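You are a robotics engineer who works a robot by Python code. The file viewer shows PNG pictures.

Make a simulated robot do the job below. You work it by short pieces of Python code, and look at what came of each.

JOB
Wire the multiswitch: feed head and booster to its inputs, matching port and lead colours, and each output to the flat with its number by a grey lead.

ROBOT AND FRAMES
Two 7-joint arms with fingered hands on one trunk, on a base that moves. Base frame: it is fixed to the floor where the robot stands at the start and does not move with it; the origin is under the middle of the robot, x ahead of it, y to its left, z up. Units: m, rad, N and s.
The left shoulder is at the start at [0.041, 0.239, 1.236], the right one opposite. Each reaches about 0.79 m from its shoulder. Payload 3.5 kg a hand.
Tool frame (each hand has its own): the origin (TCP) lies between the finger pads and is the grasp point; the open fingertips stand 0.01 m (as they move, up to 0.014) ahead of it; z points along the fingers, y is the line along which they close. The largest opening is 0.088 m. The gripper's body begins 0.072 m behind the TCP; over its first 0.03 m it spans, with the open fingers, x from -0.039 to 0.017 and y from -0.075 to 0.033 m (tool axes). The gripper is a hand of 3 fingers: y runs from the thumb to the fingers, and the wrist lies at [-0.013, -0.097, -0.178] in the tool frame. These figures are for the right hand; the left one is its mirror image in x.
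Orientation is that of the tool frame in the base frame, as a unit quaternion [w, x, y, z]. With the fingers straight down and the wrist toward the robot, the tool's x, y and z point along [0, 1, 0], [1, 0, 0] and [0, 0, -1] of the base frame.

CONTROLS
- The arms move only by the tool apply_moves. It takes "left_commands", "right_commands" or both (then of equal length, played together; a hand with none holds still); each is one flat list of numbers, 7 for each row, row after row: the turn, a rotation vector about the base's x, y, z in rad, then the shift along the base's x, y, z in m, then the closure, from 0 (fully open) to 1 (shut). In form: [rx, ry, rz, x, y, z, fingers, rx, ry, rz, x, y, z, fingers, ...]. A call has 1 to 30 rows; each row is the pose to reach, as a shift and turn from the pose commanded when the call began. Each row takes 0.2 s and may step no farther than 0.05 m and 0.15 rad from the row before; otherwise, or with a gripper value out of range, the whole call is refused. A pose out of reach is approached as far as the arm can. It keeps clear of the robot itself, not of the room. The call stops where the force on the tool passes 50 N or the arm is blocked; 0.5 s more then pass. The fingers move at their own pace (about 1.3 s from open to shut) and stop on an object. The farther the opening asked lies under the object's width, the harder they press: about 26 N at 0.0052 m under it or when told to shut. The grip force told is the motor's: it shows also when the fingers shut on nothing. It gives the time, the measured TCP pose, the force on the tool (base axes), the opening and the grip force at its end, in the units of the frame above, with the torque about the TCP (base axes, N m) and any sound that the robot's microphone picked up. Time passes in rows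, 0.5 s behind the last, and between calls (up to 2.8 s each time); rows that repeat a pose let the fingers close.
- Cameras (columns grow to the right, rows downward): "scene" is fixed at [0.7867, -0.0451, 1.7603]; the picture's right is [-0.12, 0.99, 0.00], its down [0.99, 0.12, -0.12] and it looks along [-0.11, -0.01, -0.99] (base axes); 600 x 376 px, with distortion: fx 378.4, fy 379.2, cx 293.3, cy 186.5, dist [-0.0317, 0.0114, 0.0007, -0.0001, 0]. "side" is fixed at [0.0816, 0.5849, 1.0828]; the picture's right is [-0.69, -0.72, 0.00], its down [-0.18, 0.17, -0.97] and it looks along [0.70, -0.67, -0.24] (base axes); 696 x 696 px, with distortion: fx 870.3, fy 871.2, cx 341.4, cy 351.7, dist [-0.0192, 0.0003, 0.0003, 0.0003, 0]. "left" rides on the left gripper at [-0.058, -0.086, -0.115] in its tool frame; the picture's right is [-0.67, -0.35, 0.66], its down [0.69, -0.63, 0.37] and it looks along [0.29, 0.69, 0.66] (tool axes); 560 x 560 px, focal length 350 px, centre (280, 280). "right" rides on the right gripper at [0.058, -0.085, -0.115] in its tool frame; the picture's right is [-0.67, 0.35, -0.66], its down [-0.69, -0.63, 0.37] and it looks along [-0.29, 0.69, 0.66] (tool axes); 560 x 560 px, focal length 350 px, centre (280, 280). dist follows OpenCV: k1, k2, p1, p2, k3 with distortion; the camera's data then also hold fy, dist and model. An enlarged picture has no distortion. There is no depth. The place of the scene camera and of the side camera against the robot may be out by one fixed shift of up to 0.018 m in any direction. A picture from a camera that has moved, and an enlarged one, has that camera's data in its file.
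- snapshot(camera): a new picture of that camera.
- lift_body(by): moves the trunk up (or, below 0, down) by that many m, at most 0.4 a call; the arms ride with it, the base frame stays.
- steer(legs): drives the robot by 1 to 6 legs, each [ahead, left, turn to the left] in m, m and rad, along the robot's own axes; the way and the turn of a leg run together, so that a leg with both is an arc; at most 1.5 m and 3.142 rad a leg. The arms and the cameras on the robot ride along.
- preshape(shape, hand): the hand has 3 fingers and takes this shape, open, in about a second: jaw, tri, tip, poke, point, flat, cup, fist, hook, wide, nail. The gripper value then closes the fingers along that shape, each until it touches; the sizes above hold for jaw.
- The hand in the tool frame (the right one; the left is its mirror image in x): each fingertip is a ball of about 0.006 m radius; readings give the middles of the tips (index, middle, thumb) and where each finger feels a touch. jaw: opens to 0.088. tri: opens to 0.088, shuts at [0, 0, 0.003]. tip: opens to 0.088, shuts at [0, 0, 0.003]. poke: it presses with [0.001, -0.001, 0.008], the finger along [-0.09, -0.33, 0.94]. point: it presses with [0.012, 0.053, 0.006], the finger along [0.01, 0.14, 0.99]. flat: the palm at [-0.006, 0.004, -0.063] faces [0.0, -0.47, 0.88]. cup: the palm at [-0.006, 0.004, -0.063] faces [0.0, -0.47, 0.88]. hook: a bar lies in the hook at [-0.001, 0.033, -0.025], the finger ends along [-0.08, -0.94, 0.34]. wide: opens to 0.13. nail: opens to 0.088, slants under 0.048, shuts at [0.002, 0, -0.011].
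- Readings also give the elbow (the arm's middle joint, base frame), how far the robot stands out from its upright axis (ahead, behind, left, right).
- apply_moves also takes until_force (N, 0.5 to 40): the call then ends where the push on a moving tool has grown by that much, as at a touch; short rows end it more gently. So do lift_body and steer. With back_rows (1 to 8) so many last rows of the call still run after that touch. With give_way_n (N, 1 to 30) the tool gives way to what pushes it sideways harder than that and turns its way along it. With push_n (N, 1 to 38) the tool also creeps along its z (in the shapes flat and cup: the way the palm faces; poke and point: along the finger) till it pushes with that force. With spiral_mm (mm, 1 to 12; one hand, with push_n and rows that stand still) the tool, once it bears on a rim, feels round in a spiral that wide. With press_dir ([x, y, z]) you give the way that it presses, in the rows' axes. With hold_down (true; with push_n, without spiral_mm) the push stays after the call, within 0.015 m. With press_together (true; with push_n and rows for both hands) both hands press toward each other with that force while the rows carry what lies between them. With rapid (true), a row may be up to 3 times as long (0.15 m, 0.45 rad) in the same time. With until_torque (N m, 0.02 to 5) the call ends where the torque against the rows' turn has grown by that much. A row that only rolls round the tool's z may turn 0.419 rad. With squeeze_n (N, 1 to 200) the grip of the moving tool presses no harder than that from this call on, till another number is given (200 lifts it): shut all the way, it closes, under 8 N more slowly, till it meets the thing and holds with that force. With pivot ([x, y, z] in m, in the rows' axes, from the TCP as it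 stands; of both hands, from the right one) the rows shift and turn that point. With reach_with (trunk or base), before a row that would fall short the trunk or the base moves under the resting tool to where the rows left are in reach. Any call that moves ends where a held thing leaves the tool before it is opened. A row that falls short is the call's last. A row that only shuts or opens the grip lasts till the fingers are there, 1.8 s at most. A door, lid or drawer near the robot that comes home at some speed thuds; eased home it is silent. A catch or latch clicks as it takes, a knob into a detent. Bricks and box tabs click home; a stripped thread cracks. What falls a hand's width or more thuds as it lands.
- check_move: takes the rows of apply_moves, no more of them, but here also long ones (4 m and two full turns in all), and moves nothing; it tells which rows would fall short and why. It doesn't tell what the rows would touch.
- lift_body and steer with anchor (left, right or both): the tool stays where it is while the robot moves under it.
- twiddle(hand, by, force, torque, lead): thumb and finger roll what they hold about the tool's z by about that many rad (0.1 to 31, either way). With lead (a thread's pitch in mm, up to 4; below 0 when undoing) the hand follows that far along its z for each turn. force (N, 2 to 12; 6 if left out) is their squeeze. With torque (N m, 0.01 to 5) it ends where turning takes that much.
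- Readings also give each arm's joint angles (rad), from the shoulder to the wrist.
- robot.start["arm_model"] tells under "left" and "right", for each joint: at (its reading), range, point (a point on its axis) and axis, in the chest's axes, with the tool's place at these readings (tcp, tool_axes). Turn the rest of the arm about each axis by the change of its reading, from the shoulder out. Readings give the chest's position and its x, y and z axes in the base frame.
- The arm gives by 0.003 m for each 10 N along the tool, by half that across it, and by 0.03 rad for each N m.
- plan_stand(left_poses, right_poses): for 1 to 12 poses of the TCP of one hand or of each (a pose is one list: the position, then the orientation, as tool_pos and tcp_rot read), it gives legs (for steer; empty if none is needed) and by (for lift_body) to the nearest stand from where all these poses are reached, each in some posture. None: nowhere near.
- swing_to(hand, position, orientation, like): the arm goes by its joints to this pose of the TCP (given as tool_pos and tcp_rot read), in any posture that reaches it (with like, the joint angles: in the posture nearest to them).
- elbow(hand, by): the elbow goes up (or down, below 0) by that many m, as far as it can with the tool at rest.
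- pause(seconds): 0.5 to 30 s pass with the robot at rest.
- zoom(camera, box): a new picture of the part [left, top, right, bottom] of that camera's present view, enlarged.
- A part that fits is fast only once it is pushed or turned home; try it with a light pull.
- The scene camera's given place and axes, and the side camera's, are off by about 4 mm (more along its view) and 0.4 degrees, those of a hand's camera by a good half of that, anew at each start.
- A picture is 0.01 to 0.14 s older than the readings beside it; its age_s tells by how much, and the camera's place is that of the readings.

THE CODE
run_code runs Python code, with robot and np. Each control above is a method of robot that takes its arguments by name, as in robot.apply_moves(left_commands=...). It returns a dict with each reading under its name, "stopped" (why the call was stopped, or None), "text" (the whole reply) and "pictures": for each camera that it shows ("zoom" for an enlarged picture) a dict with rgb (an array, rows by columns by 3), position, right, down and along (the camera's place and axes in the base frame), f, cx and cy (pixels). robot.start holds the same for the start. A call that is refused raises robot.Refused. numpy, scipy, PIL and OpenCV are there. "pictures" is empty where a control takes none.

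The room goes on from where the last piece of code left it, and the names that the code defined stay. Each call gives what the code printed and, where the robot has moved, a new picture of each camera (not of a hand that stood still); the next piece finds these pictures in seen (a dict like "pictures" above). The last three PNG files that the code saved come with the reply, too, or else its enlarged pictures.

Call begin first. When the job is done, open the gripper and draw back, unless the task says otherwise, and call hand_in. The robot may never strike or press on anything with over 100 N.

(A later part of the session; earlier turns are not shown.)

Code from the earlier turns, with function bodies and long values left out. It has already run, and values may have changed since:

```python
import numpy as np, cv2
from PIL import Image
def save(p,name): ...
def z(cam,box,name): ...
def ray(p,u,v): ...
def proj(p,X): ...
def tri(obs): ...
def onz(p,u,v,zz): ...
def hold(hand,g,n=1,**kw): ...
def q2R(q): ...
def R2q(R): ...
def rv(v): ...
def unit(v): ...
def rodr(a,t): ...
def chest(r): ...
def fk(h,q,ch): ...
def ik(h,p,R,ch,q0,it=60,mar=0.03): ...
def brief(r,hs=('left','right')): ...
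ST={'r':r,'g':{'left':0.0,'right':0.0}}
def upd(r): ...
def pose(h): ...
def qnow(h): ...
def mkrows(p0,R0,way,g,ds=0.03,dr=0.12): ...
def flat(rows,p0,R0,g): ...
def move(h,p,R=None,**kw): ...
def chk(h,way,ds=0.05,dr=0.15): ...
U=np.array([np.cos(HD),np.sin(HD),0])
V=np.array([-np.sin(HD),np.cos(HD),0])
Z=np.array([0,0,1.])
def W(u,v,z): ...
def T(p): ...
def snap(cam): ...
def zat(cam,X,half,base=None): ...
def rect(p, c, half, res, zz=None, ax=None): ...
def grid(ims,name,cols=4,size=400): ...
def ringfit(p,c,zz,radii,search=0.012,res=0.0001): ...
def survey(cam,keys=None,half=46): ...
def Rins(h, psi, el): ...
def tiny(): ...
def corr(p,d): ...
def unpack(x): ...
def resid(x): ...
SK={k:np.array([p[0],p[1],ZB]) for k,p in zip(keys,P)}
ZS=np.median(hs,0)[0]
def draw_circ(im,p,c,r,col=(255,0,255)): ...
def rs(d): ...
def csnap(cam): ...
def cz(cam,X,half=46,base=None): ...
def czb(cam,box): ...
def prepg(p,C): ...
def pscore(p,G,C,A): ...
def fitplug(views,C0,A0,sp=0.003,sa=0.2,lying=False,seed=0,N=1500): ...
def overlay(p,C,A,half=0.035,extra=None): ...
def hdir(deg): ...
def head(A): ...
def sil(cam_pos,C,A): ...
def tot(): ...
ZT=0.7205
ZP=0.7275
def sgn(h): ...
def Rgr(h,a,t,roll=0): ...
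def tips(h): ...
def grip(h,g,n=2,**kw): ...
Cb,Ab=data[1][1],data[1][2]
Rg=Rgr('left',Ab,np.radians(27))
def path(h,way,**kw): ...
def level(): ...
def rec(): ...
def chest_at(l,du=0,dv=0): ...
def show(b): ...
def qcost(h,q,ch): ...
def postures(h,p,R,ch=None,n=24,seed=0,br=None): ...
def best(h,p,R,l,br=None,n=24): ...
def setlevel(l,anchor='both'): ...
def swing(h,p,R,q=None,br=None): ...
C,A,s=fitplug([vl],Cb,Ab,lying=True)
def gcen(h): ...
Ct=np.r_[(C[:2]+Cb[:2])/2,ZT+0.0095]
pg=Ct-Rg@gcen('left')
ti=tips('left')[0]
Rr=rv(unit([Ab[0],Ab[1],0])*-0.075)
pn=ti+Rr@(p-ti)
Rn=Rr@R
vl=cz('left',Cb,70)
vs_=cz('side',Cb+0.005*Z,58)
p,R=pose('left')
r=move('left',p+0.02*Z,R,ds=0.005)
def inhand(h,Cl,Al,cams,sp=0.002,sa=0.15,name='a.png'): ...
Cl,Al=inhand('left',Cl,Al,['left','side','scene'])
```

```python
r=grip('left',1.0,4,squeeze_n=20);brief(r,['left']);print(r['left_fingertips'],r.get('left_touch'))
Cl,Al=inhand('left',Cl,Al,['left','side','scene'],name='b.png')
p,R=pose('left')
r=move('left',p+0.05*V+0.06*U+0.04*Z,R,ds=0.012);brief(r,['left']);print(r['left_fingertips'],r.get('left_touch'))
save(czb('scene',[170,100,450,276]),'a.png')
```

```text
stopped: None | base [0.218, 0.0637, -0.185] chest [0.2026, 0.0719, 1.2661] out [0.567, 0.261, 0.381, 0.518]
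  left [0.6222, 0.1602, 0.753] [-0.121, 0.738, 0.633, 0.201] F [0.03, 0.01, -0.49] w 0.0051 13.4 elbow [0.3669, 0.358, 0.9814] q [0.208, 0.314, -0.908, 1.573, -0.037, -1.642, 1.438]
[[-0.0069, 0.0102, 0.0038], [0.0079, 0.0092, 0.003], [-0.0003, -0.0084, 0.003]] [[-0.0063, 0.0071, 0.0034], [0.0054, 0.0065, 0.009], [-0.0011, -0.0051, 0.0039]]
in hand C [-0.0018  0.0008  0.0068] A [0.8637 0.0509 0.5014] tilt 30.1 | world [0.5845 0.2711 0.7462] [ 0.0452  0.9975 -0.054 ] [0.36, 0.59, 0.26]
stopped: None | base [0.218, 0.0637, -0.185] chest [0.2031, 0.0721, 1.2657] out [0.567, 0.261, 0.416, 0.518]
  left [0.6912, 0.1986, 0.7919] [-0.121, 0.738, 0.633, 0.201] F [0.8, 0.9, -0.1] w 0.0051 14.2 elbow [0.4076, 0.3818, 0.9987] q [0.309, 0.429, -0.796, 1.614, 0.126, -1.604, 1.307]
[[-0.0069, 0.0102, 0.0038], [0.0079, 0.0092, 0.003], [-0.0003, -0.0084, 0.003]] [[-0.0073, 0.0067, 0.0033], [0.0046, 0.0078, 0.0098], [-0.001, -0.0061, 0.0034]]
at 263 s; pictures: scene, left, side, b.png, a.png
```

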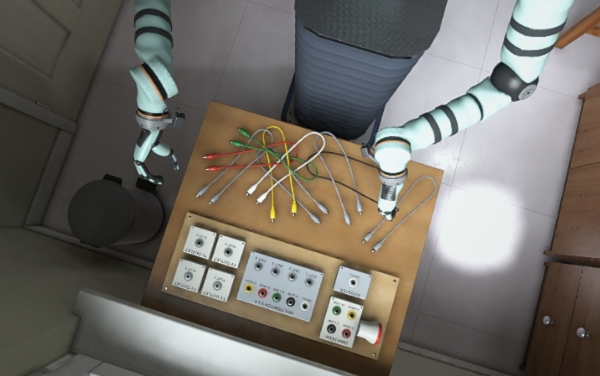

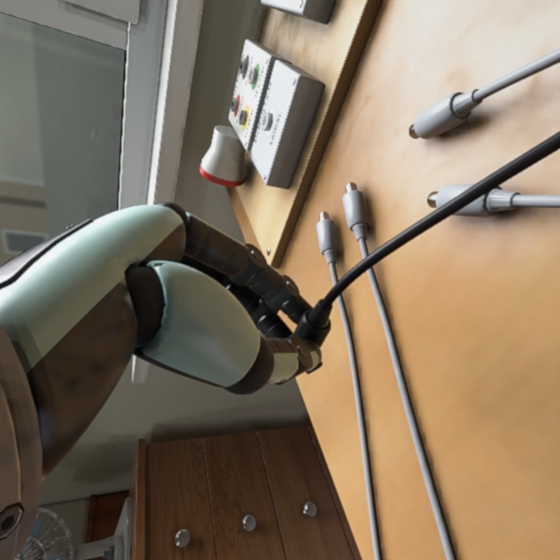

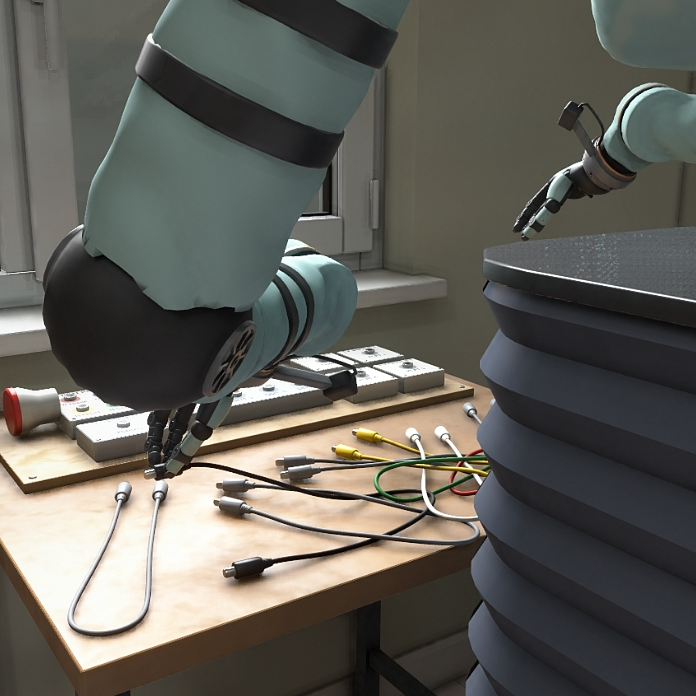

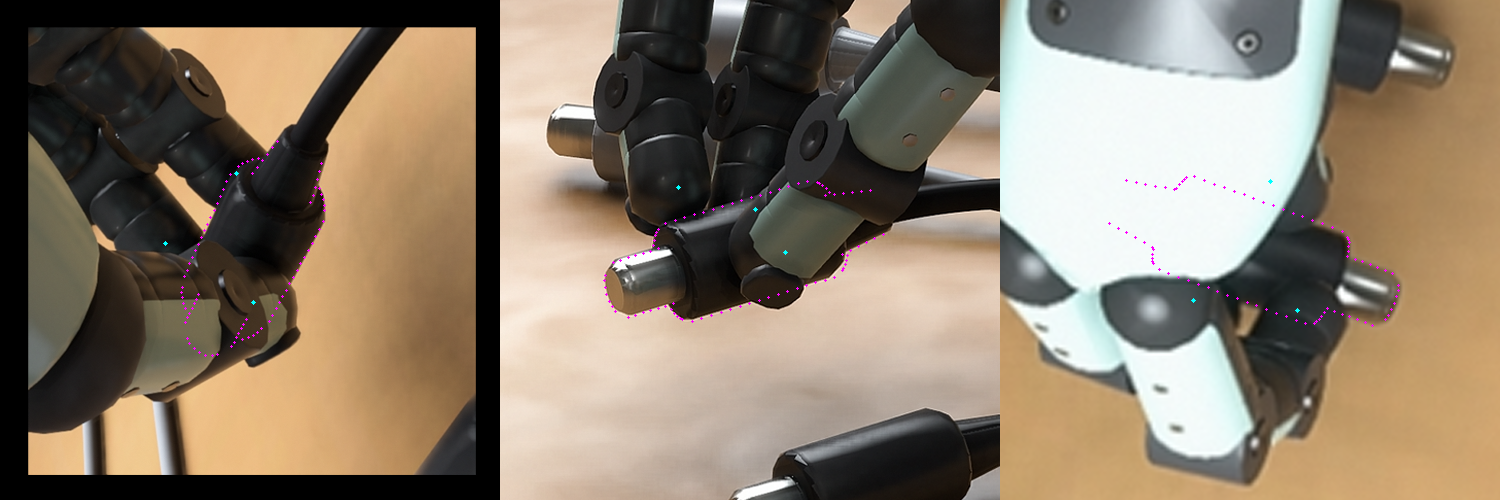

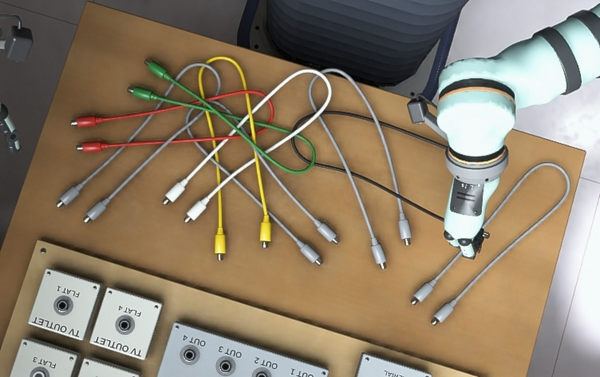

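```python
def mosaic(u0,u1,v0,v1,res=0.0004,zz=0.73,name='a.png',half=50,gridl=True):
    sc=csnap('scene');us=np.arange(u1,u0,-res);vs=np.arange(v1,v0,-res)
    G=us[:,None,None]*U+vs[None,:,None]*V+zz*Z;Gf=G.reshape(-1,3)
    uv=proj(sc,G[::20,::20].reshape(-1,3));x0,y0=np.maximum(uv.min(0),0);x1,y1=np.minimum(uv.max(0),[599,375])
    out=np.zeros(G.shape,np.float32);wt=np.zeros(G.shape[:2],np.float32);hv=half*376/600
    for cx in np.linspace(x0+half-8,x1-half+8,max(1,int(np.ceil((x1-x0-2*half+16)/(2*half-8)))+1)):
        for cy in np.linspace(y0+hv-6,y1-hv+6,max(1,int(np.ceil((y1-y0-2*hv+12)/(2*hv-6)))+1)):
            if not((abs(uv[:,0]-cx)<half-3)&(abs(uv[:,1]-cy)<hv-3)).any(): continue
            a,b=int(np.clip(cx-half,0,600-2*half)),int(np.clip(cy-hv,0,376-2*hv))
            q=czb('scene',[a,b,a+2*half,b+int(2*hv)])
            w=proj(q,Gf).reshape(G.shape[0],G.shape[1],2).astype(np.float32);hh,ww=q['rgb'].shape[:2]
            m=np.clip(np.minimum(np.minimum(w[...,0],ww-1-w[...,0]),np.minimum(w[...,1],hh-1-w[...,1])),0,40)**2
            out+=cv2.remap(q['rgb'],w[...,0],w[...,1],cv2.INTER_LINEAR)*m[...,None];wt+=m
    im=(out/np.maximum(wt,1e-6)[...,None]).astype(np.uint8);raw=im.copy()
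    if gridl:
        for u in np.arange(np.ceil(u0*20)/20,u1,0.05):
            y=int((u1-u)/res);cv2.line(im,(0,y),(12,y),(0,0,255),1);cv2.putText(im,'%.2f'%u,(14,y+5),0,0.45,(0,0,255),1)
        for v in np.arange(np.ceil(v0*20)/20,v1,0.05):
            x=int((v1-v)/res);cv2.line(im,(x,0),(x,12),(0,0,255),1);cv2.putText(im,'%.2f'%v,(x-18,26),0,0.45,(0,0,255),1)
    Image.fromarray(im).save(name)
    global MOS
    MOS=dict(u1=u1,v1=v1,res=res,zz=zz,im=raw)
def mpx(x,y): return W(MOS['u1']-y*MOS['res'],MOS['v1']-x*MOS['res'],MOS['zz'])
mosaic(0.48,0.80,-0.22,0.32,0.00035)
```

```text
at 264 s; pictures: a.png
```

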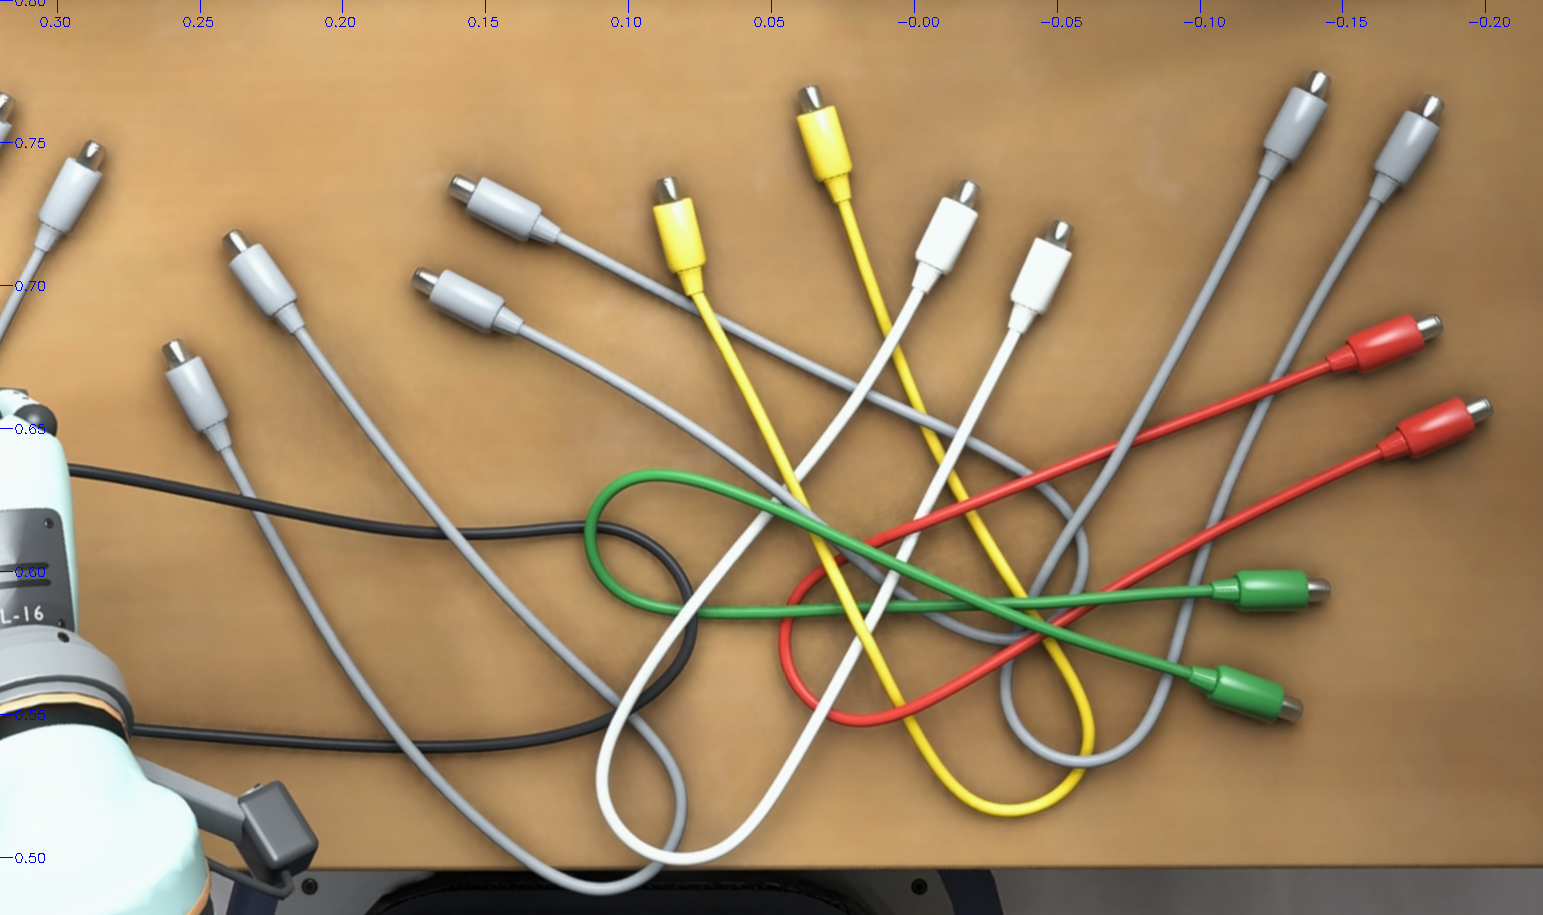

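```python
def top(name='a.png'): save(czb('scene',[130,90,470,304]),name)
p,R=pose('left')
r=move('left',W(0.76,0.30,0.86),rv(-Z*0.6)@R,ds=0.012,dr=0.06);brief(r,['left']);print(r['left_fingertips'],r.get('left_touch'))
top()
```

```text
stopped: None | base [0.218, 0.0637, -0.185] chest [0.2039, 0.0721, 1.2637] out [0.591, 0.261, 0.462, 0.518]
  left [0.802, 0.1605, 0.8606] [-0.057, 0.892, 0.387, 0.228] F [0.1, -0.3, 0.0] w 0.0044 14.5 elbow [0.5033, 0.4081, 1.0814] q [0.672, 0.675, -0.955, 1.515, 0.459, -1.011, 0.7]
[[-0.0079, 0.0093, 0.0047], [0.0066, 0.0094, 0.0031], [-0.0007, -0.0093, 0.0021]] [[-0.0072, 0.0061, 0.0031], [0.0035, 0.0062, 0.0088], [-0.0012, -0.0052, 0.0037]]
at 267 s; pictures: scene, left, side, a.png
```

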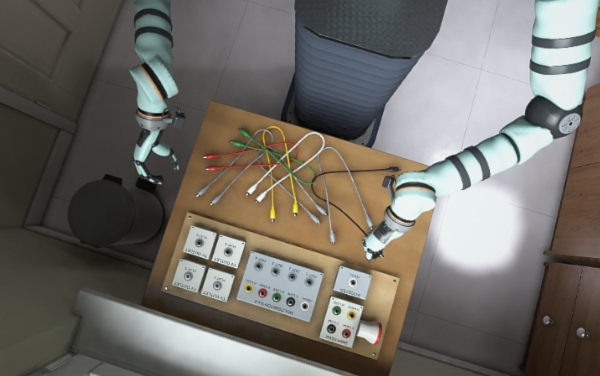

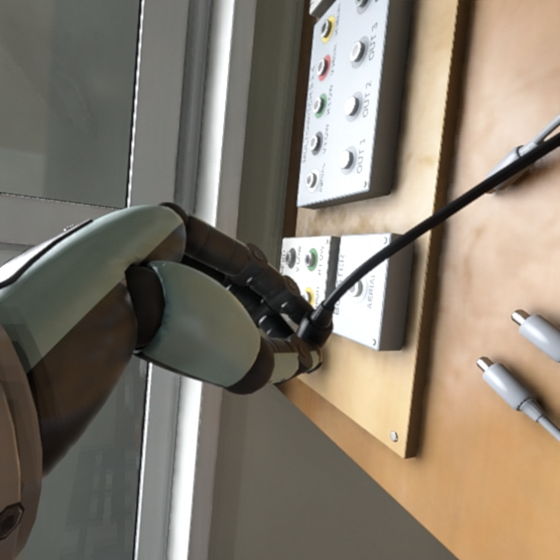

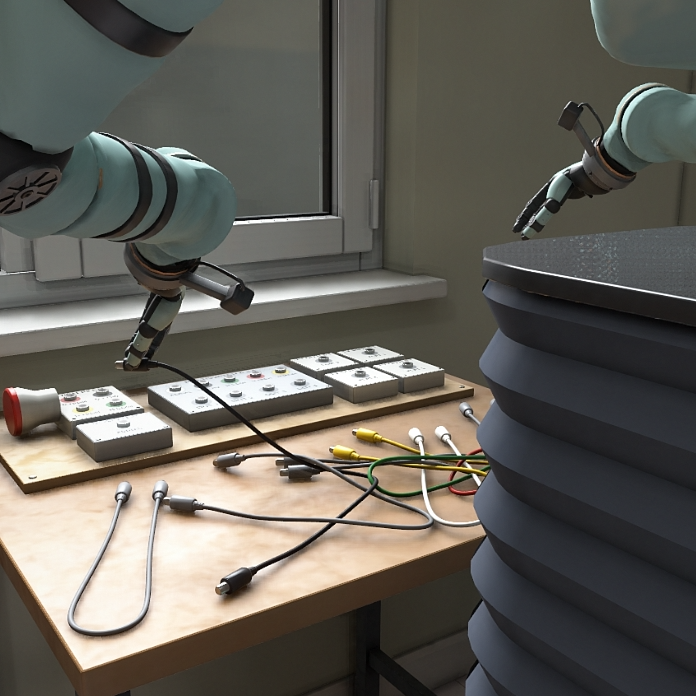

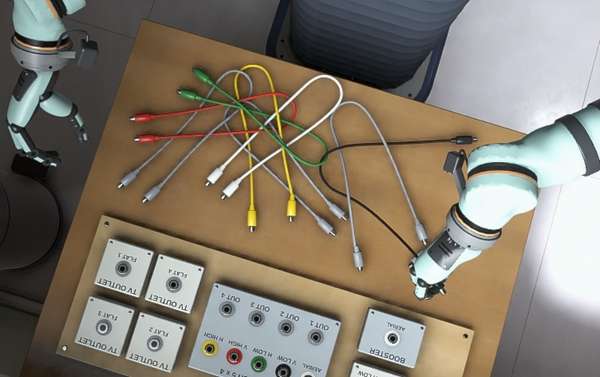

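```python
CAMT={}
for h in ('left','right'):
    b=csnap(h);p,R=pose(h);CAMT[h]=(R.T@(b['position']-p),R.T@np.array([b['right'],b['down'],b['along']]).T);print(CAMT[h])
def vcam(h,p,R):
    c,Rc=CAMT[h];M=R@Rc
    return dict(position=p+R@c,right=M[:,0],down=M[:,1],along=M[:,2],f=350.4,cx=280.,cy=280.)
def watch_pose(h,c,X,l=None,zmin=0.85):
    out=[];ch=chest(ST['r']) if l is None else chest_at(l);q0=qnow(h)
    want=np.array([150,210.]) if h=='right' else np.array([410,210.])
    for psi in np.arange(-0.6,2.7,0.2):
        for el in np.arange(0.2,1.45,0.15):
            R=Rins(h,-sgn(h)*psi,el);p=c-R@CAMT[h][0];v=vcam(h,p,R)
            if (X-c)@v['along']<0.05 or p[2]<zmin or T(p)[0]>1.0: continue
            uv=proj(v,X)[0];x=uv[0] if h=='right' else 560-uv[0]
            if not(50<uv[1]<480 and 50<x<(420 if uv[1]<150 else 190)): continue
            out.append((np.linalg.norm(uv-want)/400,p,R,psi,el))
    out.sort(key=lambda x:x[0]);res=[]
    for cst,p,R,psi,el in out[:8]:
        ps=postures(h,p,R,ch,n=8)
        for cq,q,e in ps[:4]: res.append((cst+cq+0.02*np.sum((q-q0)**2),p,R,q,psi,el))
    res.sort(key=lambda x:x[0]);return res[0]
def simswing(h,q1,n=9,pt=np.zeros(3),ax=None):
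    q0=qnow(h);ch=chest(ST['r'])
    for t in np.linspace(0,1,n):
        p,R,P,A=fk(h,q0+(q1-q0)*t,ch);print('  ',np.round(T(p+R@pt),3),'wrist',np.round(T(P[5]),2),'elbow',np.round(T(P[3]),2),'' if ax is None else np.round(T(R@ax),2))
def Rplug(h,psi,Al):
    # tool orientation with plug axis Al (tool) straight down, fingers heading psi
    R=Rins(h,psi,np.arctan2(Al[2],abs(Al[0])));a=R@Al;w=np.cross(a,-Z);n=np.linalg.norm(w)
    return (rv(w/n*np.arcsin(n))@R) if n>1e-9 else R
def ppose(h,k,psi,Cl,Al,hgt):
    # pin tip hgt above the collar top
    R=Rplug(h,psi,Al);return np.r_[SK[k][:2],ZS+hgt]-R@(Cl+Al*0.021),R
setlevel(-0.17);brief(ST['r'])
w=watch_pose('right',W(0.78,-0.04,0.95),SK['Dblk']);print(w[0],T(w[1]),w[3:]);simswing('right',w[3],5)
for psi in [-0.7,-0.9,-1.1]:
    p1,R1=ppose('left','Dblk',psi,Cl,Al,0.05)
    for br in (-1,1): 
        ps=postures('left',p1,R1,br=br);print(psi,br,show(ps[0] if ps else None))
```

```text
(array([-0.0572, -0.0876, -0.1153]), array([[-0.6705,  0.6843,  0.2866],
       [-0.3484, -0.6315,  0.6927],
       [ 0.6551,  0.3646,  0.6618]]))
(array([ 0.0594, -0.0823, -0.1106]), array([[-0.6703, -0.6867, -0.2814],
       [ 0.3476, -0.6255,  0.6985],
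       [-0.6557,  0.3704,  0.658 ]]))
lift: the held thing left the tool; the commanded pose is now the measured one
level -0.162 elbows [0.4931 0.5474 0.9475] [ 0.3907 -0.3973  0.9548]
stopped: None | base [0.218, 0.0637, -0.185] chest [0.264, 0.0599, 1.0713] out [0.583, 0.261, 0.513, 0.584]
  left [0.8014, 0.1601, 0.8607] [-0.056, 0.892, 0.387, 0.228] F [0.1, 0.3, 0.7] w 0.0001 20.1 elbow [0.5836, 0.4497, 0.9475] q [0.946, 0.972, -0.658, 2.147, 1.042, -1.696, 0.904]
  right [0.6929, -0.3288, 0.9529] [-0.117, 0.883, 0.33, 0.312] F [0.9, 0.7, 0.2] w 0.0276 0.1 elbow [0.3128, -0.4611, 0.9548] q [0.496, 1.164, 0.066, 2.238, 1.318, -1.644, 2.121]
0.5318133863194299 [0.8753 0.0283 0.8562] (array([ 0.985 ,  0.7885, -0.7732,  1.4632,  1.2142, -0.3182,  1.3493]), np.float64(1.4), np.float64(0.35))
   [ 0.738 -0.2    0.956] wrist [ 0.59 -0.23  1.09] elbow [ 0.39 -0.4   0.96] 
   [ 0.78  -0.14   0.923] wrist [ 0.64 -0.23  1.04] elbow [ 0.42 -0.38  0.94] 
   [ 0.817 -0.079  0.897] wrist [ 0.69 -0.2   1.  ] elbow [ 0.45 -0.35  0.93] 
   [ 0.849 -0.022  0.875] wrist [ 0.72 -0.16  0.95] elbow [ 0.49 -0.32  0.92] 
   [0.875 0.028 0.856] wrist [ 0.75 -0.12  0.91] elbow [ 0.52 -0.29  0.92] 
-0.7 -1 0.00 q=[ 1.07  0.55 -0.61  1.19  0.34 -0.89  2.38] elbow=[0.54 0.44 0.91]
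-0.7 1 1.92 q=[ 1.03 -0.1   0.48  1.19  2.74  0.86 -2.25] elbow=[0.52 0.28 0.86]
-0.9 -1 0.00 q=[ 1.06  0.57 -0.53  1.12  0.6  -0.68  1.91] elbow=[0.54 0.44 0.91]
-0.9 1 1.93 q=[ 1.85  0.7  -2.3   1.13  2.83  0.44  0.66] elbow=[0.6  0.41 1.1 ]
-1.1 -1 0.00 q=[ 1.12  0.62 -0.59  0.98  1.14 -0.53  1.32] elbow=[0.55 0.45 0.93]
-1.1 1 0.16 q=[ 1.36  0.8  -1.26  0.99 -2.09  0.21 -1.53] elbow=[0.57 0.47 1.  ]
at 272 s; pictures: scene, left, side
```

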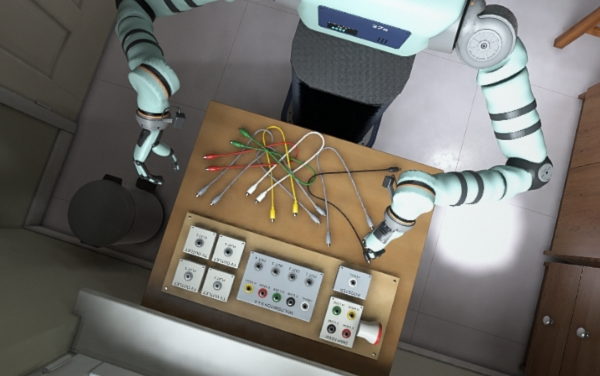

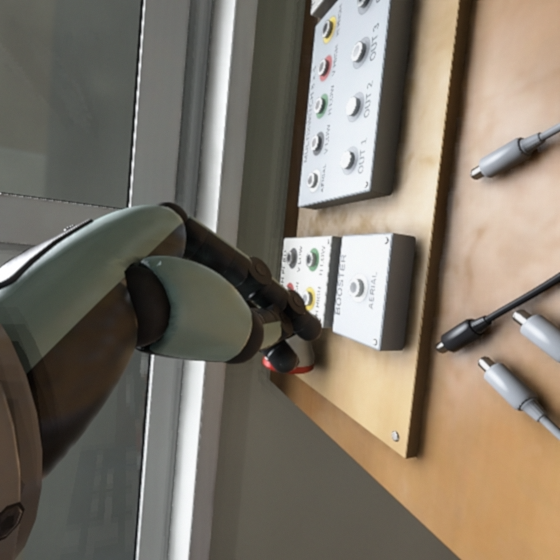

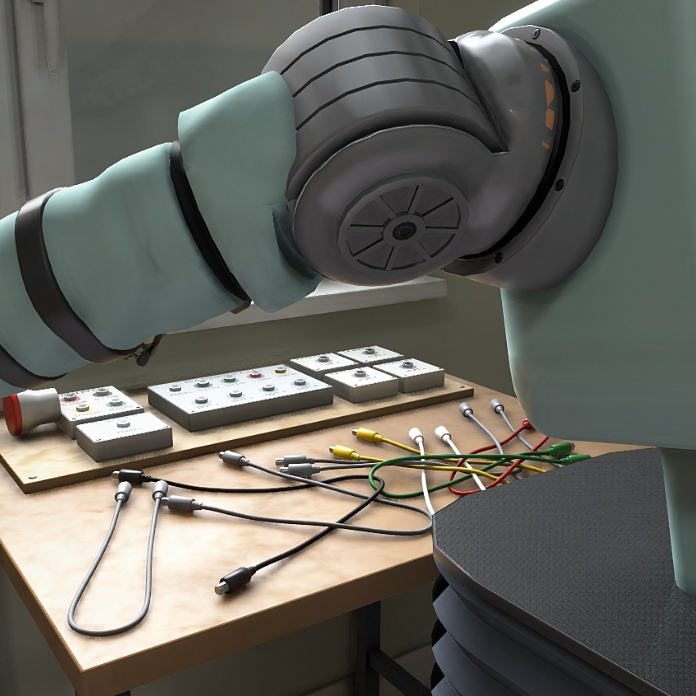

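```python
grip('left',0.6,2)
setlevel(0.03)
upd(robot.preshape(shape='nail',hand='left'));r=grip('left',0.72,3);print(r['left_gripper_width'],r['left_fingertips'])
# look at the fingers side-on with the side camera
sd=csnap('side');Pv=W(0.62,0.36,0.86);dv=unit((Pv-sd['position'])*[1,1,0])
Rv=Rgr('left',-dv,0.0)
print(head(-dv))
Rv=Rgr('left',hdir(125),0.0)
r=swing('left',Pv,Rv,br=-1);brief(r,['left'])
p,R=pose('left')
v1=cz('side',p-0.03*R[:,2],58);v2=cz('left',p,60)
save(v1,'a.png');save(v2,'b.png')
mosaic(0.48,0.86,-0.22,0.46,0.0005,name='c.png')
```

```text
level 0.022 elbows [0.4253 0.4989 1.073 ] [ 0.3196 -0.3364  1.05  ]
0.024 [[-0.0023, 0.0179, -0.0109], [0.0066, -0.0043, -0.0397], [-0.0009, -0.0185, -0.0114]]
160.5796220829846
stopped: None | base [0.218, 0.0637, -0.185] chest [0.2054, 0.0717, 1.2567] out [0.567, 0.261, 0.421, 0.519]
  left [0.6753, 0.2435, 0.8607] [-0.001, 0.541, 0.841, -0.002] F [0.1, -0.5, -0.3] w 0.0253 0.0 elbow [0.367, 0.4008, 0.9783] q [0.152, 0.422, -0.398, 1.969, 0.492, -1.937, 1.721]
at 284 s; pictures: scene, left, side, a.png, b.png, c.png
```

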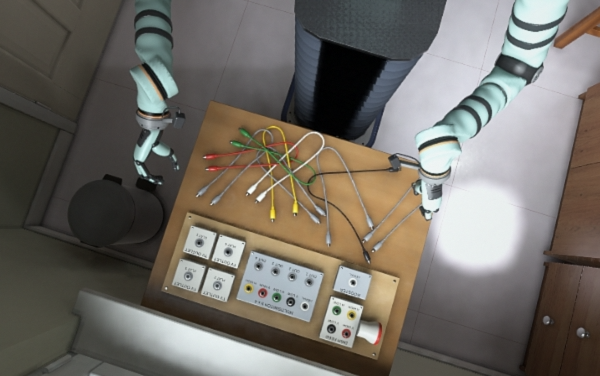

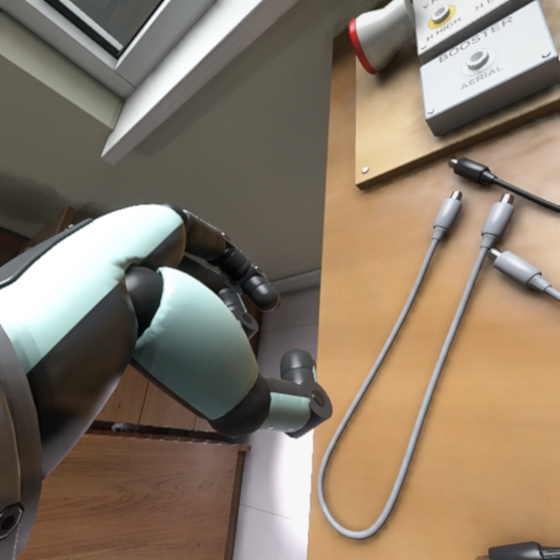

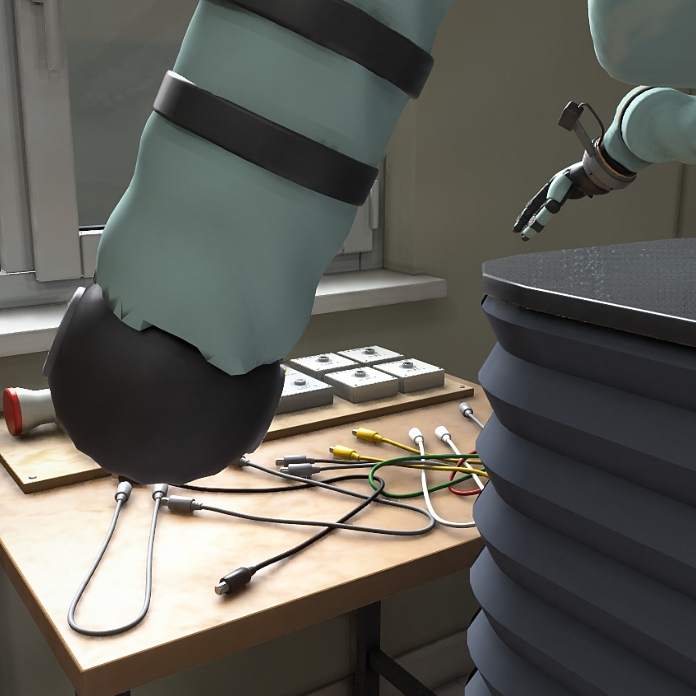

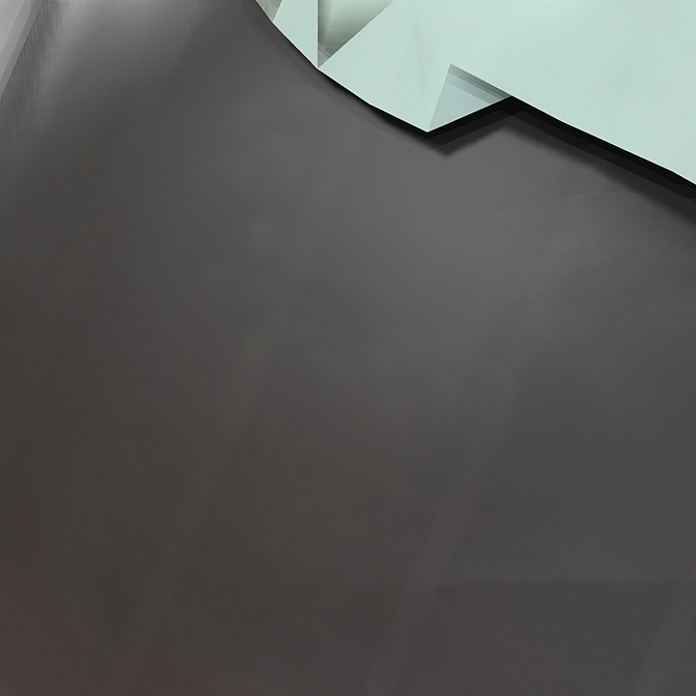

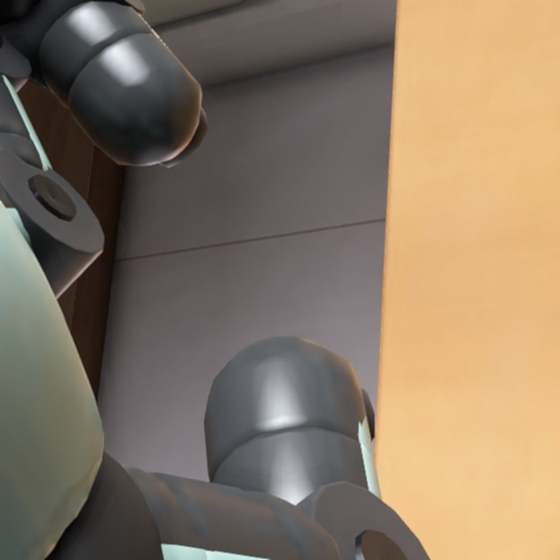

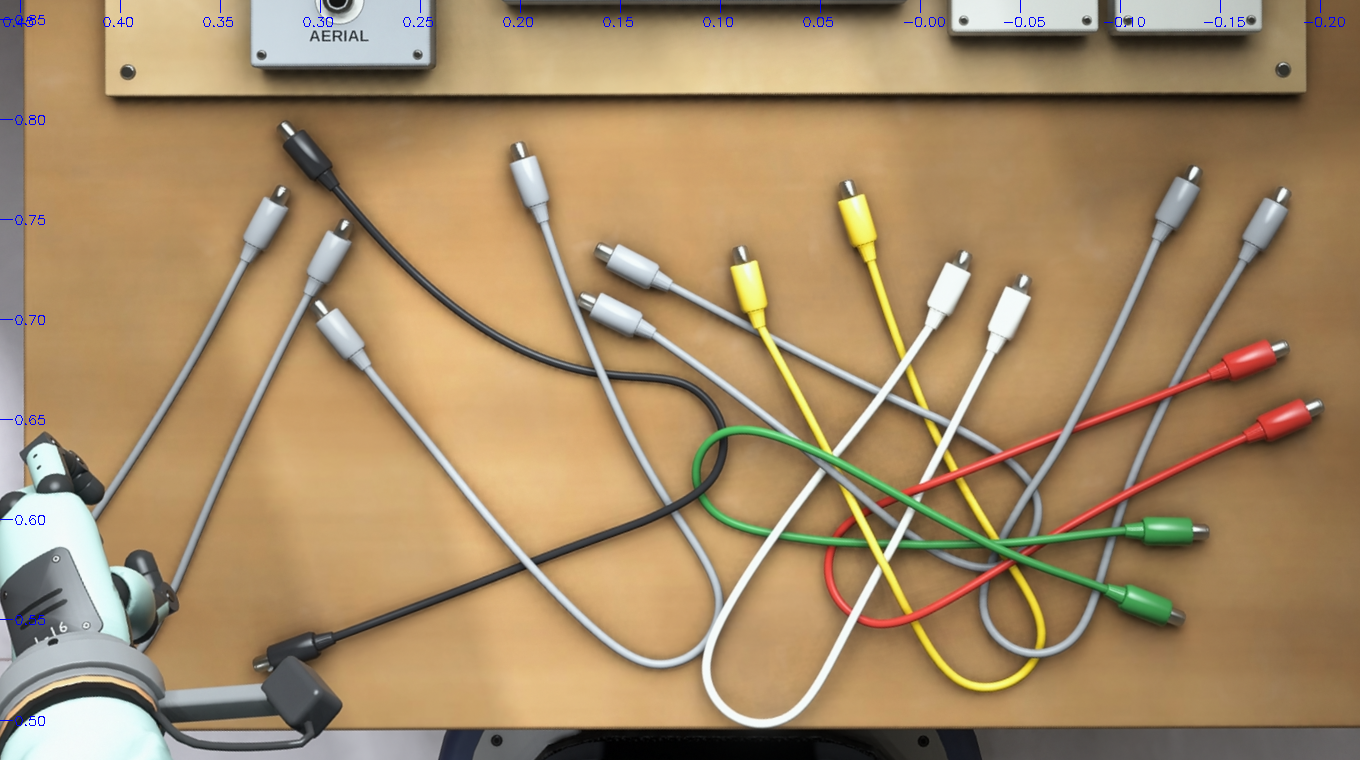

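```python
r=upd(robot.elbow(hand='left',by=0.14));brief(r,['left'])
r=move('left',W(0.62,0.36,0.80),Rgr('left',hdir(140),0.0));brief(r,['left'])
ims=[]
def tipov(cam,h,half=0.04,off=-0.015):
    p,R=pose(h);c=p+off*R[:,2];v=cz(cam,c,58 if cam=='side' else 70)
    return overlay(v,c,R[:,0],half,tips(h))
def tipview(cam,h,half=0.04,off=-0.015,hz=58):
    p,R=pose(h);c=p+off*R[:,2];v=cz(cam,c,hz);im=v['rgb'].copy()
    for a,b in proj(v,np.vstack([tips(h),p])): cv2.circle(im,(int(a),int(b)),3,(0,255,255),-1)
    return im
ims.append(tipview('side','left'))
for sh,g in [('tip',0.8),('tri',0.8)]:
    upd(robot.preshape(shape=sh,hand='left'));r=grip('left',g,3);ims.append(tipview('side','left'));print(r['left_fingertips'])
upd(robot.preshape(shape='nail',hand='left'));r=grip('left',0.72,3)
grid(ims,'a.png',3,600)
```

```text
stopped: None | base [0.218, 0.0637, -0.185] chest [0.2054, 0.0719, 1.2575] out [0.567, 0.261, 0.514, 0.519]
  left [0.6756, 0.2433, 0.8607] [0.0, 0.54, 0.842, 0.0] F [1.3, 0.2, -0.8] w 0.0253 0.0 elbow [0.4999, 0.4778, 1.122] q [0.696, 0.962, -1.199, 1.995, 0.899, -1.831, 2.463]
stopped: None | base [0.218, 0.0637, -0.185] chest [0.205, 0.072, 1.2575] out [0.567, 0.261, 0.482, 0.519]
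  left [0.6737, 0.2401, 0.8011] [0.0, 0.425, 0.905, 0.001] F [-0.8, -0.6, 0.0] w 0.0253 0.1 elbow [0.4959, 0.442, 1.0771] q [0.639, 0.787, -1.204, 1.763, 0.89, -1.918, 2.688]
[[-0.0004, 0.0143, 0.0039], [0.0068, -0.0018, -0.0393], [0.0, -0.0146, 0.0016]]
[[-0.0068, 0.0138, 0.0029], [0.0066, 0.0133, 0.0025], [0.0, -0.0139, 0.002]]
at 296 s; pictures: scene, left, side, a.png
```

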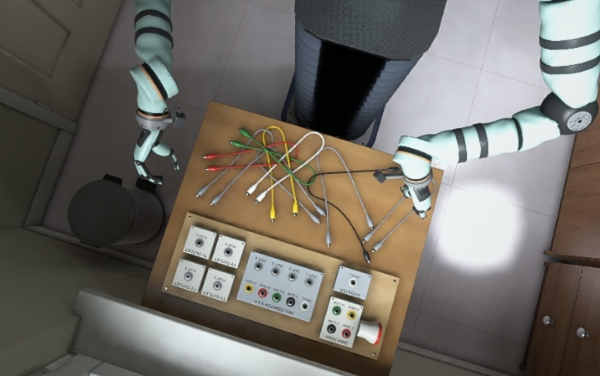

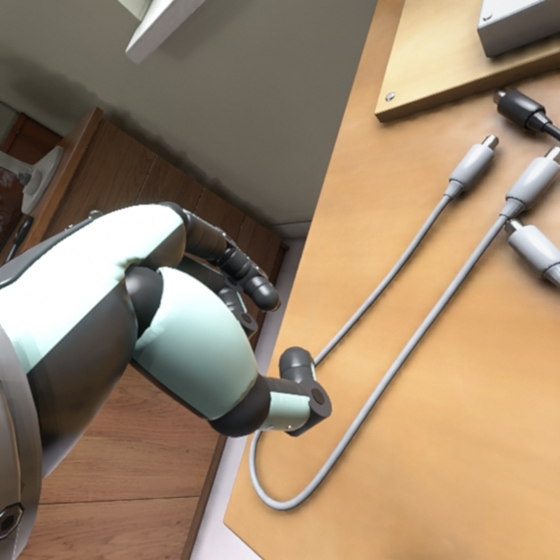

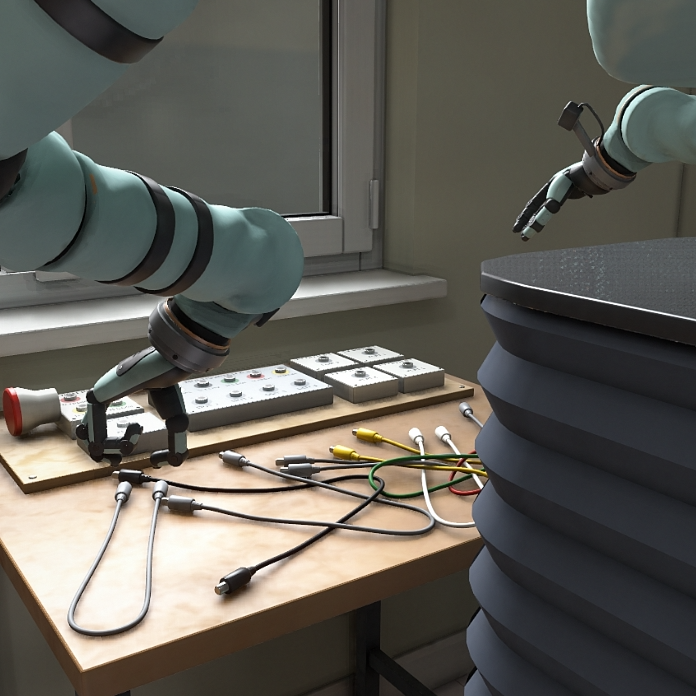

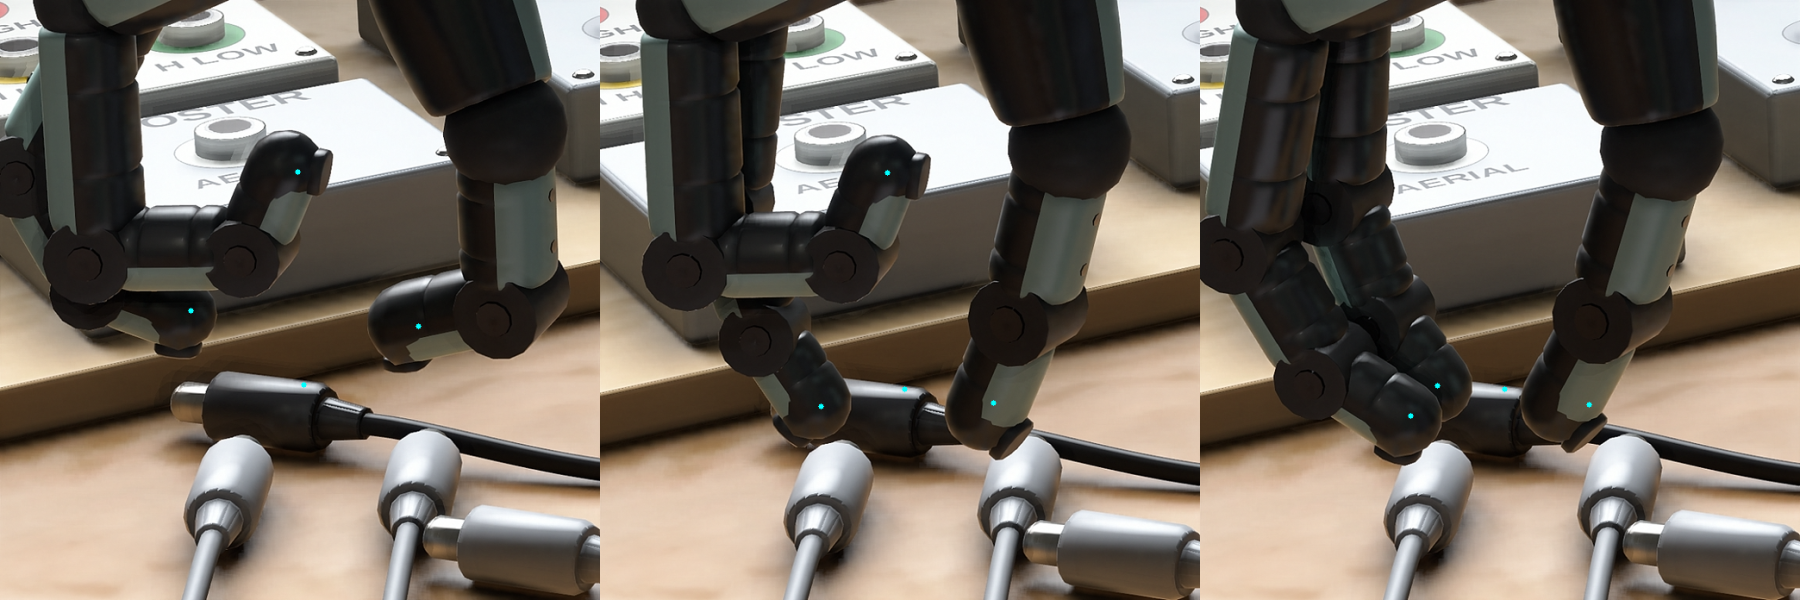

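```python
upd(robot.preshape(shape='tip',hand='left'));r=grip('left',0.72,3);print(r['left_gripper_width'],r['left_fingertips'])
def gcen(h):
    f=np.array(ST['r'][h+'_fingertips'])
    return (f[0]+f[2])/2 if ST['r'][h+'_shape'] in('tip','nail') else ((f[0]+f[1])/2+f[2])/2
C0=mpx(293,648);C0[2]=ZP
vw=[cz('side',C0,58)]
C,A,s=fitplug(vw,C0,hdir(108),lying=True);print(T(C),head(A),s)
TILT=np.radians(35)
Rg=Rgr('left',A,TILT);pg=np.r_[C[:2],ZP]-Rg@gcen('left')
ps=postures('left',pg+0.05*Z,Rg,br=-1);print(show(ps[0]));simswing('left',ps[0][1],5)
r=swing('left',pg+0.05*Z,Rg,q=ps[0][1]);brief(r,['left'])
r=move('left',pg+0.025*Z,Rg)
vw=[cz('left',C,70),cz('side',C,58)]
C,A,s=fitplug(vw,C,A,lying=True);print(T(C),head(A),s)
grid([overlay(v,C,A,0.04,tips('left')) for v in vw],'a.png',2,600)
```

```text
0.0261 [[-0.0005, 0.0178, 0.0031], [0.0081, -0.0035, -0.0409], [0.0003, -0.0183, 0.0012]]
[0.5349 0.3128 0.7274] 110.3915835310426 [0.79]
0.02 q=[ 0.19  0.29 -0.86  1.67  0.3  -2.27  1.78] elbow=[0.29 0.41 0.97]
   [0.617 0.357 0.804] wrist [0.54 0.29 0.98] elbow [0.4  0.52 1.08] 
   [0.603 0.334 0.791] wrist [0.53 0.26 0.96] elbow [0.38 0.5  1.04] 
   [0.586 0.319 0.783] wrist [0.51 0.24 0.95] elbow [0.36 0.47 1.01] 
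   [0.563 0.312 0.779] wrist [0.49 0.21 0.94] elbow [0.33 0.44 0.99] 
   [0.536 0.312 0.779] wrist [0.48 0.19 0.93] elbow [0.29 0.41 0.97] 
stopped: None | base [0.218, 0.0637, -0.185] chest [0.2042, 0.0716, 1.2559] out [0.568, 0.261, 0.372, 0.519]
  left [0.5831, 0.2084, 0.7791] [-0.232, 0.613, 0.731, 0.19] F [-0.1, -0.3, -0.1] w 0.0266 0.1 elbow [0.3588, 0.353, 0.9658] q [0.182, 0.286, -0.846, 1.682, 0.293, -2.278, 1.773]
[0.5345 0.3132 0.7277] 111.10160905434202 [0.49, 0.76]
at 301 s; pictures: scene, left, side, a.png
```

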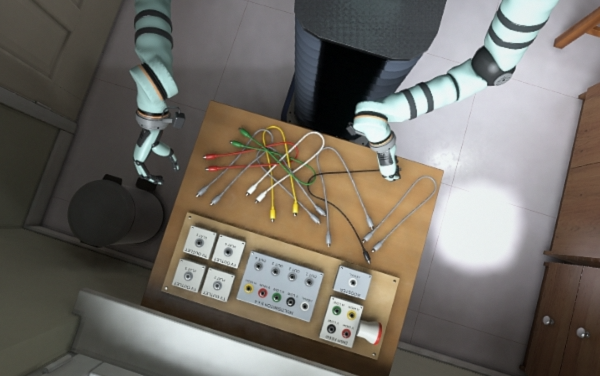

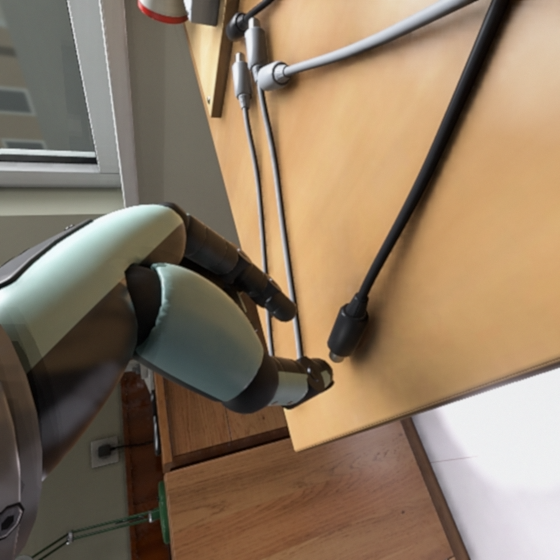

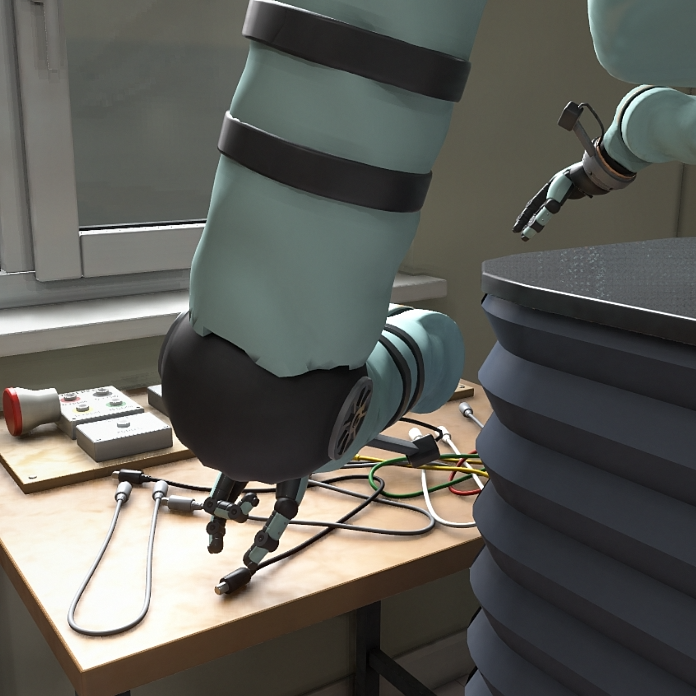

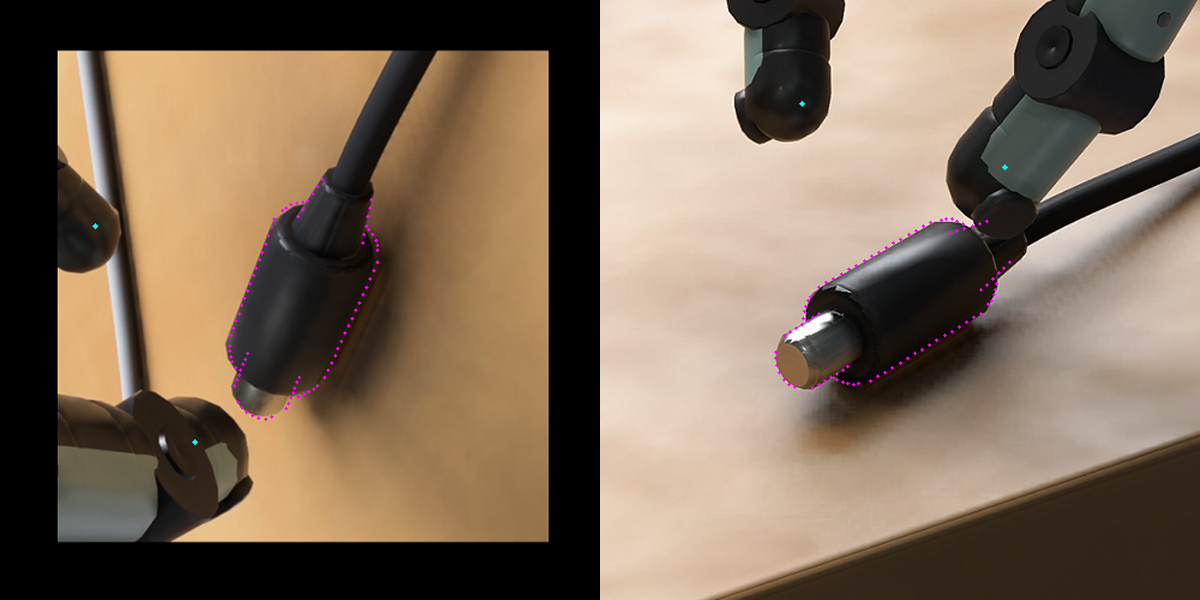

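```python
def fing(h):
    r=ST['r'];print('  t',r['clock'],'w',r[h+'_gripper_width'],'f',r[h+'_finger_force'],'tips',[r[h+'_fingertips'][i] for i in (0,2)],'touch',r.get(h+'_touch'),'F',r.get(h+'_mean force',r[h+'_wrist_force']))
Rg=Rgr('left',A,TILT);pg=np.r_[C[:2],ZP]-Rg@gcen('left')
r=move('left',pg+0.008*Z,Rg)
r=move('left',pg-0.005*Z,Rg,ds=0.0015,until_force=2.5);print(T(tips('left')));fing('left')
r=grip('left',1.0,4,squeeze_n=8,push_n=3,press_dir=[0,0,-1]);print(T(tips('left')));fing('left')
p,R=pose('left');Cl=R.T@(C-p);Al=R.T@A;print('expected',Cl,Al)
r=move('left',p+0.007*Z,R,ds=0.004);fing('left')
Cl,Al=inhand('left',Cl,Al,['left','side'],name='a.png')
for i in range(3):
    upd(robot.pause(seconds=10));fing('left')
    Cl,Al=inhand('left',Cl,Al,['left','side'],name='b.png')
```

```text
STOPPED stopped in row 8 (left hand): the force on the tool changed by as much as was asked; the commanded pose now lies on the row's line, as far along as the tool got
off by 0.0061 0.004
[[0.5513 0.32   0.7275]
 [0.5381 0.2955 0.7686]
 [0.516  0.3063 0.7283]]
  t 303.3 w 0.0266 f 0.1 tips [[-0.0005, 0.0178, 0.0031], [-0.0002, -0.0201, 0.0025]] touch [[-0.0029, 0.0201, 0.0104], None, None] F [-0.4, 0.9, 1.0]
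[[0.5443 0.3176 0.7279]
 [0.5386 0.2925 0.7724]
 [0.5238 0.3094 0.7291]]
  t 305.1 w 0.01 f 8.4 tips [[-0.0002, 0.0115, 0.0035], [0.0002, -0.0106, 0.0024]] touch [[-0.0012, 0.0089, 0.0045], None, [-0.0005, -0.0063, 0.003]] F [1.06, 0.15, 3.44]
expected [-0.0008  0.0008  0.0033] [ 0.8247 -0.001   0.5656]
  t 305.9 w 0.009 f 3.4 tips [[-0.0013, 0.0115, 0.0041], [0.0004, -0.0106, 0.0041]] touch [[-0.001, 0.0069, 0.004], None, [0.0007, -0.0051, 0.0032]] F [0.5, 0.1, -0.8]
in hand C [ 0.0008 -0.0005  0.0023] A [ 0.8482 -0.035   0.5285] tilt 31.9 | world [0.5354 0.3146 0.7345] [-0.391   0.9189  0.0533] [0.09, 0.62]
  t 316.0 w 0.009 f 3.9 tips [[-0.0013, 0.0115, 0.0041], [0.0004, -0.0106, 0.0041]] touch [[-0.0016, 0.0079, 0.0038], None, [-0.0001, -0.0055, 0.0025]] F [-0.06, -0.01, -0.17]
in hand C [ 0.0006 -0.0005  0.0022] A [ 0.8549 -0.0397  0.5174] tilt 31.2 | world [0.5357 0.3146 0.7344] [-0.3949  0.9163  0.0662] [0.09, 0.61]
  t 326.0 w 0.009 f 3.5 tips [[-0.0013, 0.0115, 0.0041], [0.0004, -0.0106, 0.0041]] touch [[-0.0006, 0.0085, 0.0041], None, [0.0001, -0.0061, 0.0037]] F [0.01, 0.06, -0.2]
in hand C [ 0.0006 -0.0006  0.0022] A [ 0.8493 -0.0314  0.527 ] tilt 31.8 | world [0.5356 0.3146 0.7345] [-0.3875  0.9202  0.0551] [0.09, 0.62]
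  t 336.0 w 0.009 f 3.8 tips [[-0.0013, 0.0115, 0.0041], [0.0004, -0.0106, 0.0041]] touch [[-0.0017, 0.008, 0.0036], None, [-0.0002, -0.0055, 0.0034]] F [-0.02, 0.08, -0.07]
in hand C [ 0.0006 -0.0005  0.0022] A [ 0.8493 -0.0325  0.5269] tilt 31.8 | world [0.5357 0.3146 0.7345] [-0.3886  0.9197  0.0552] [0.08, 0.62]
at 336 s; pictures: scene, left, side, a.png, b.png
```

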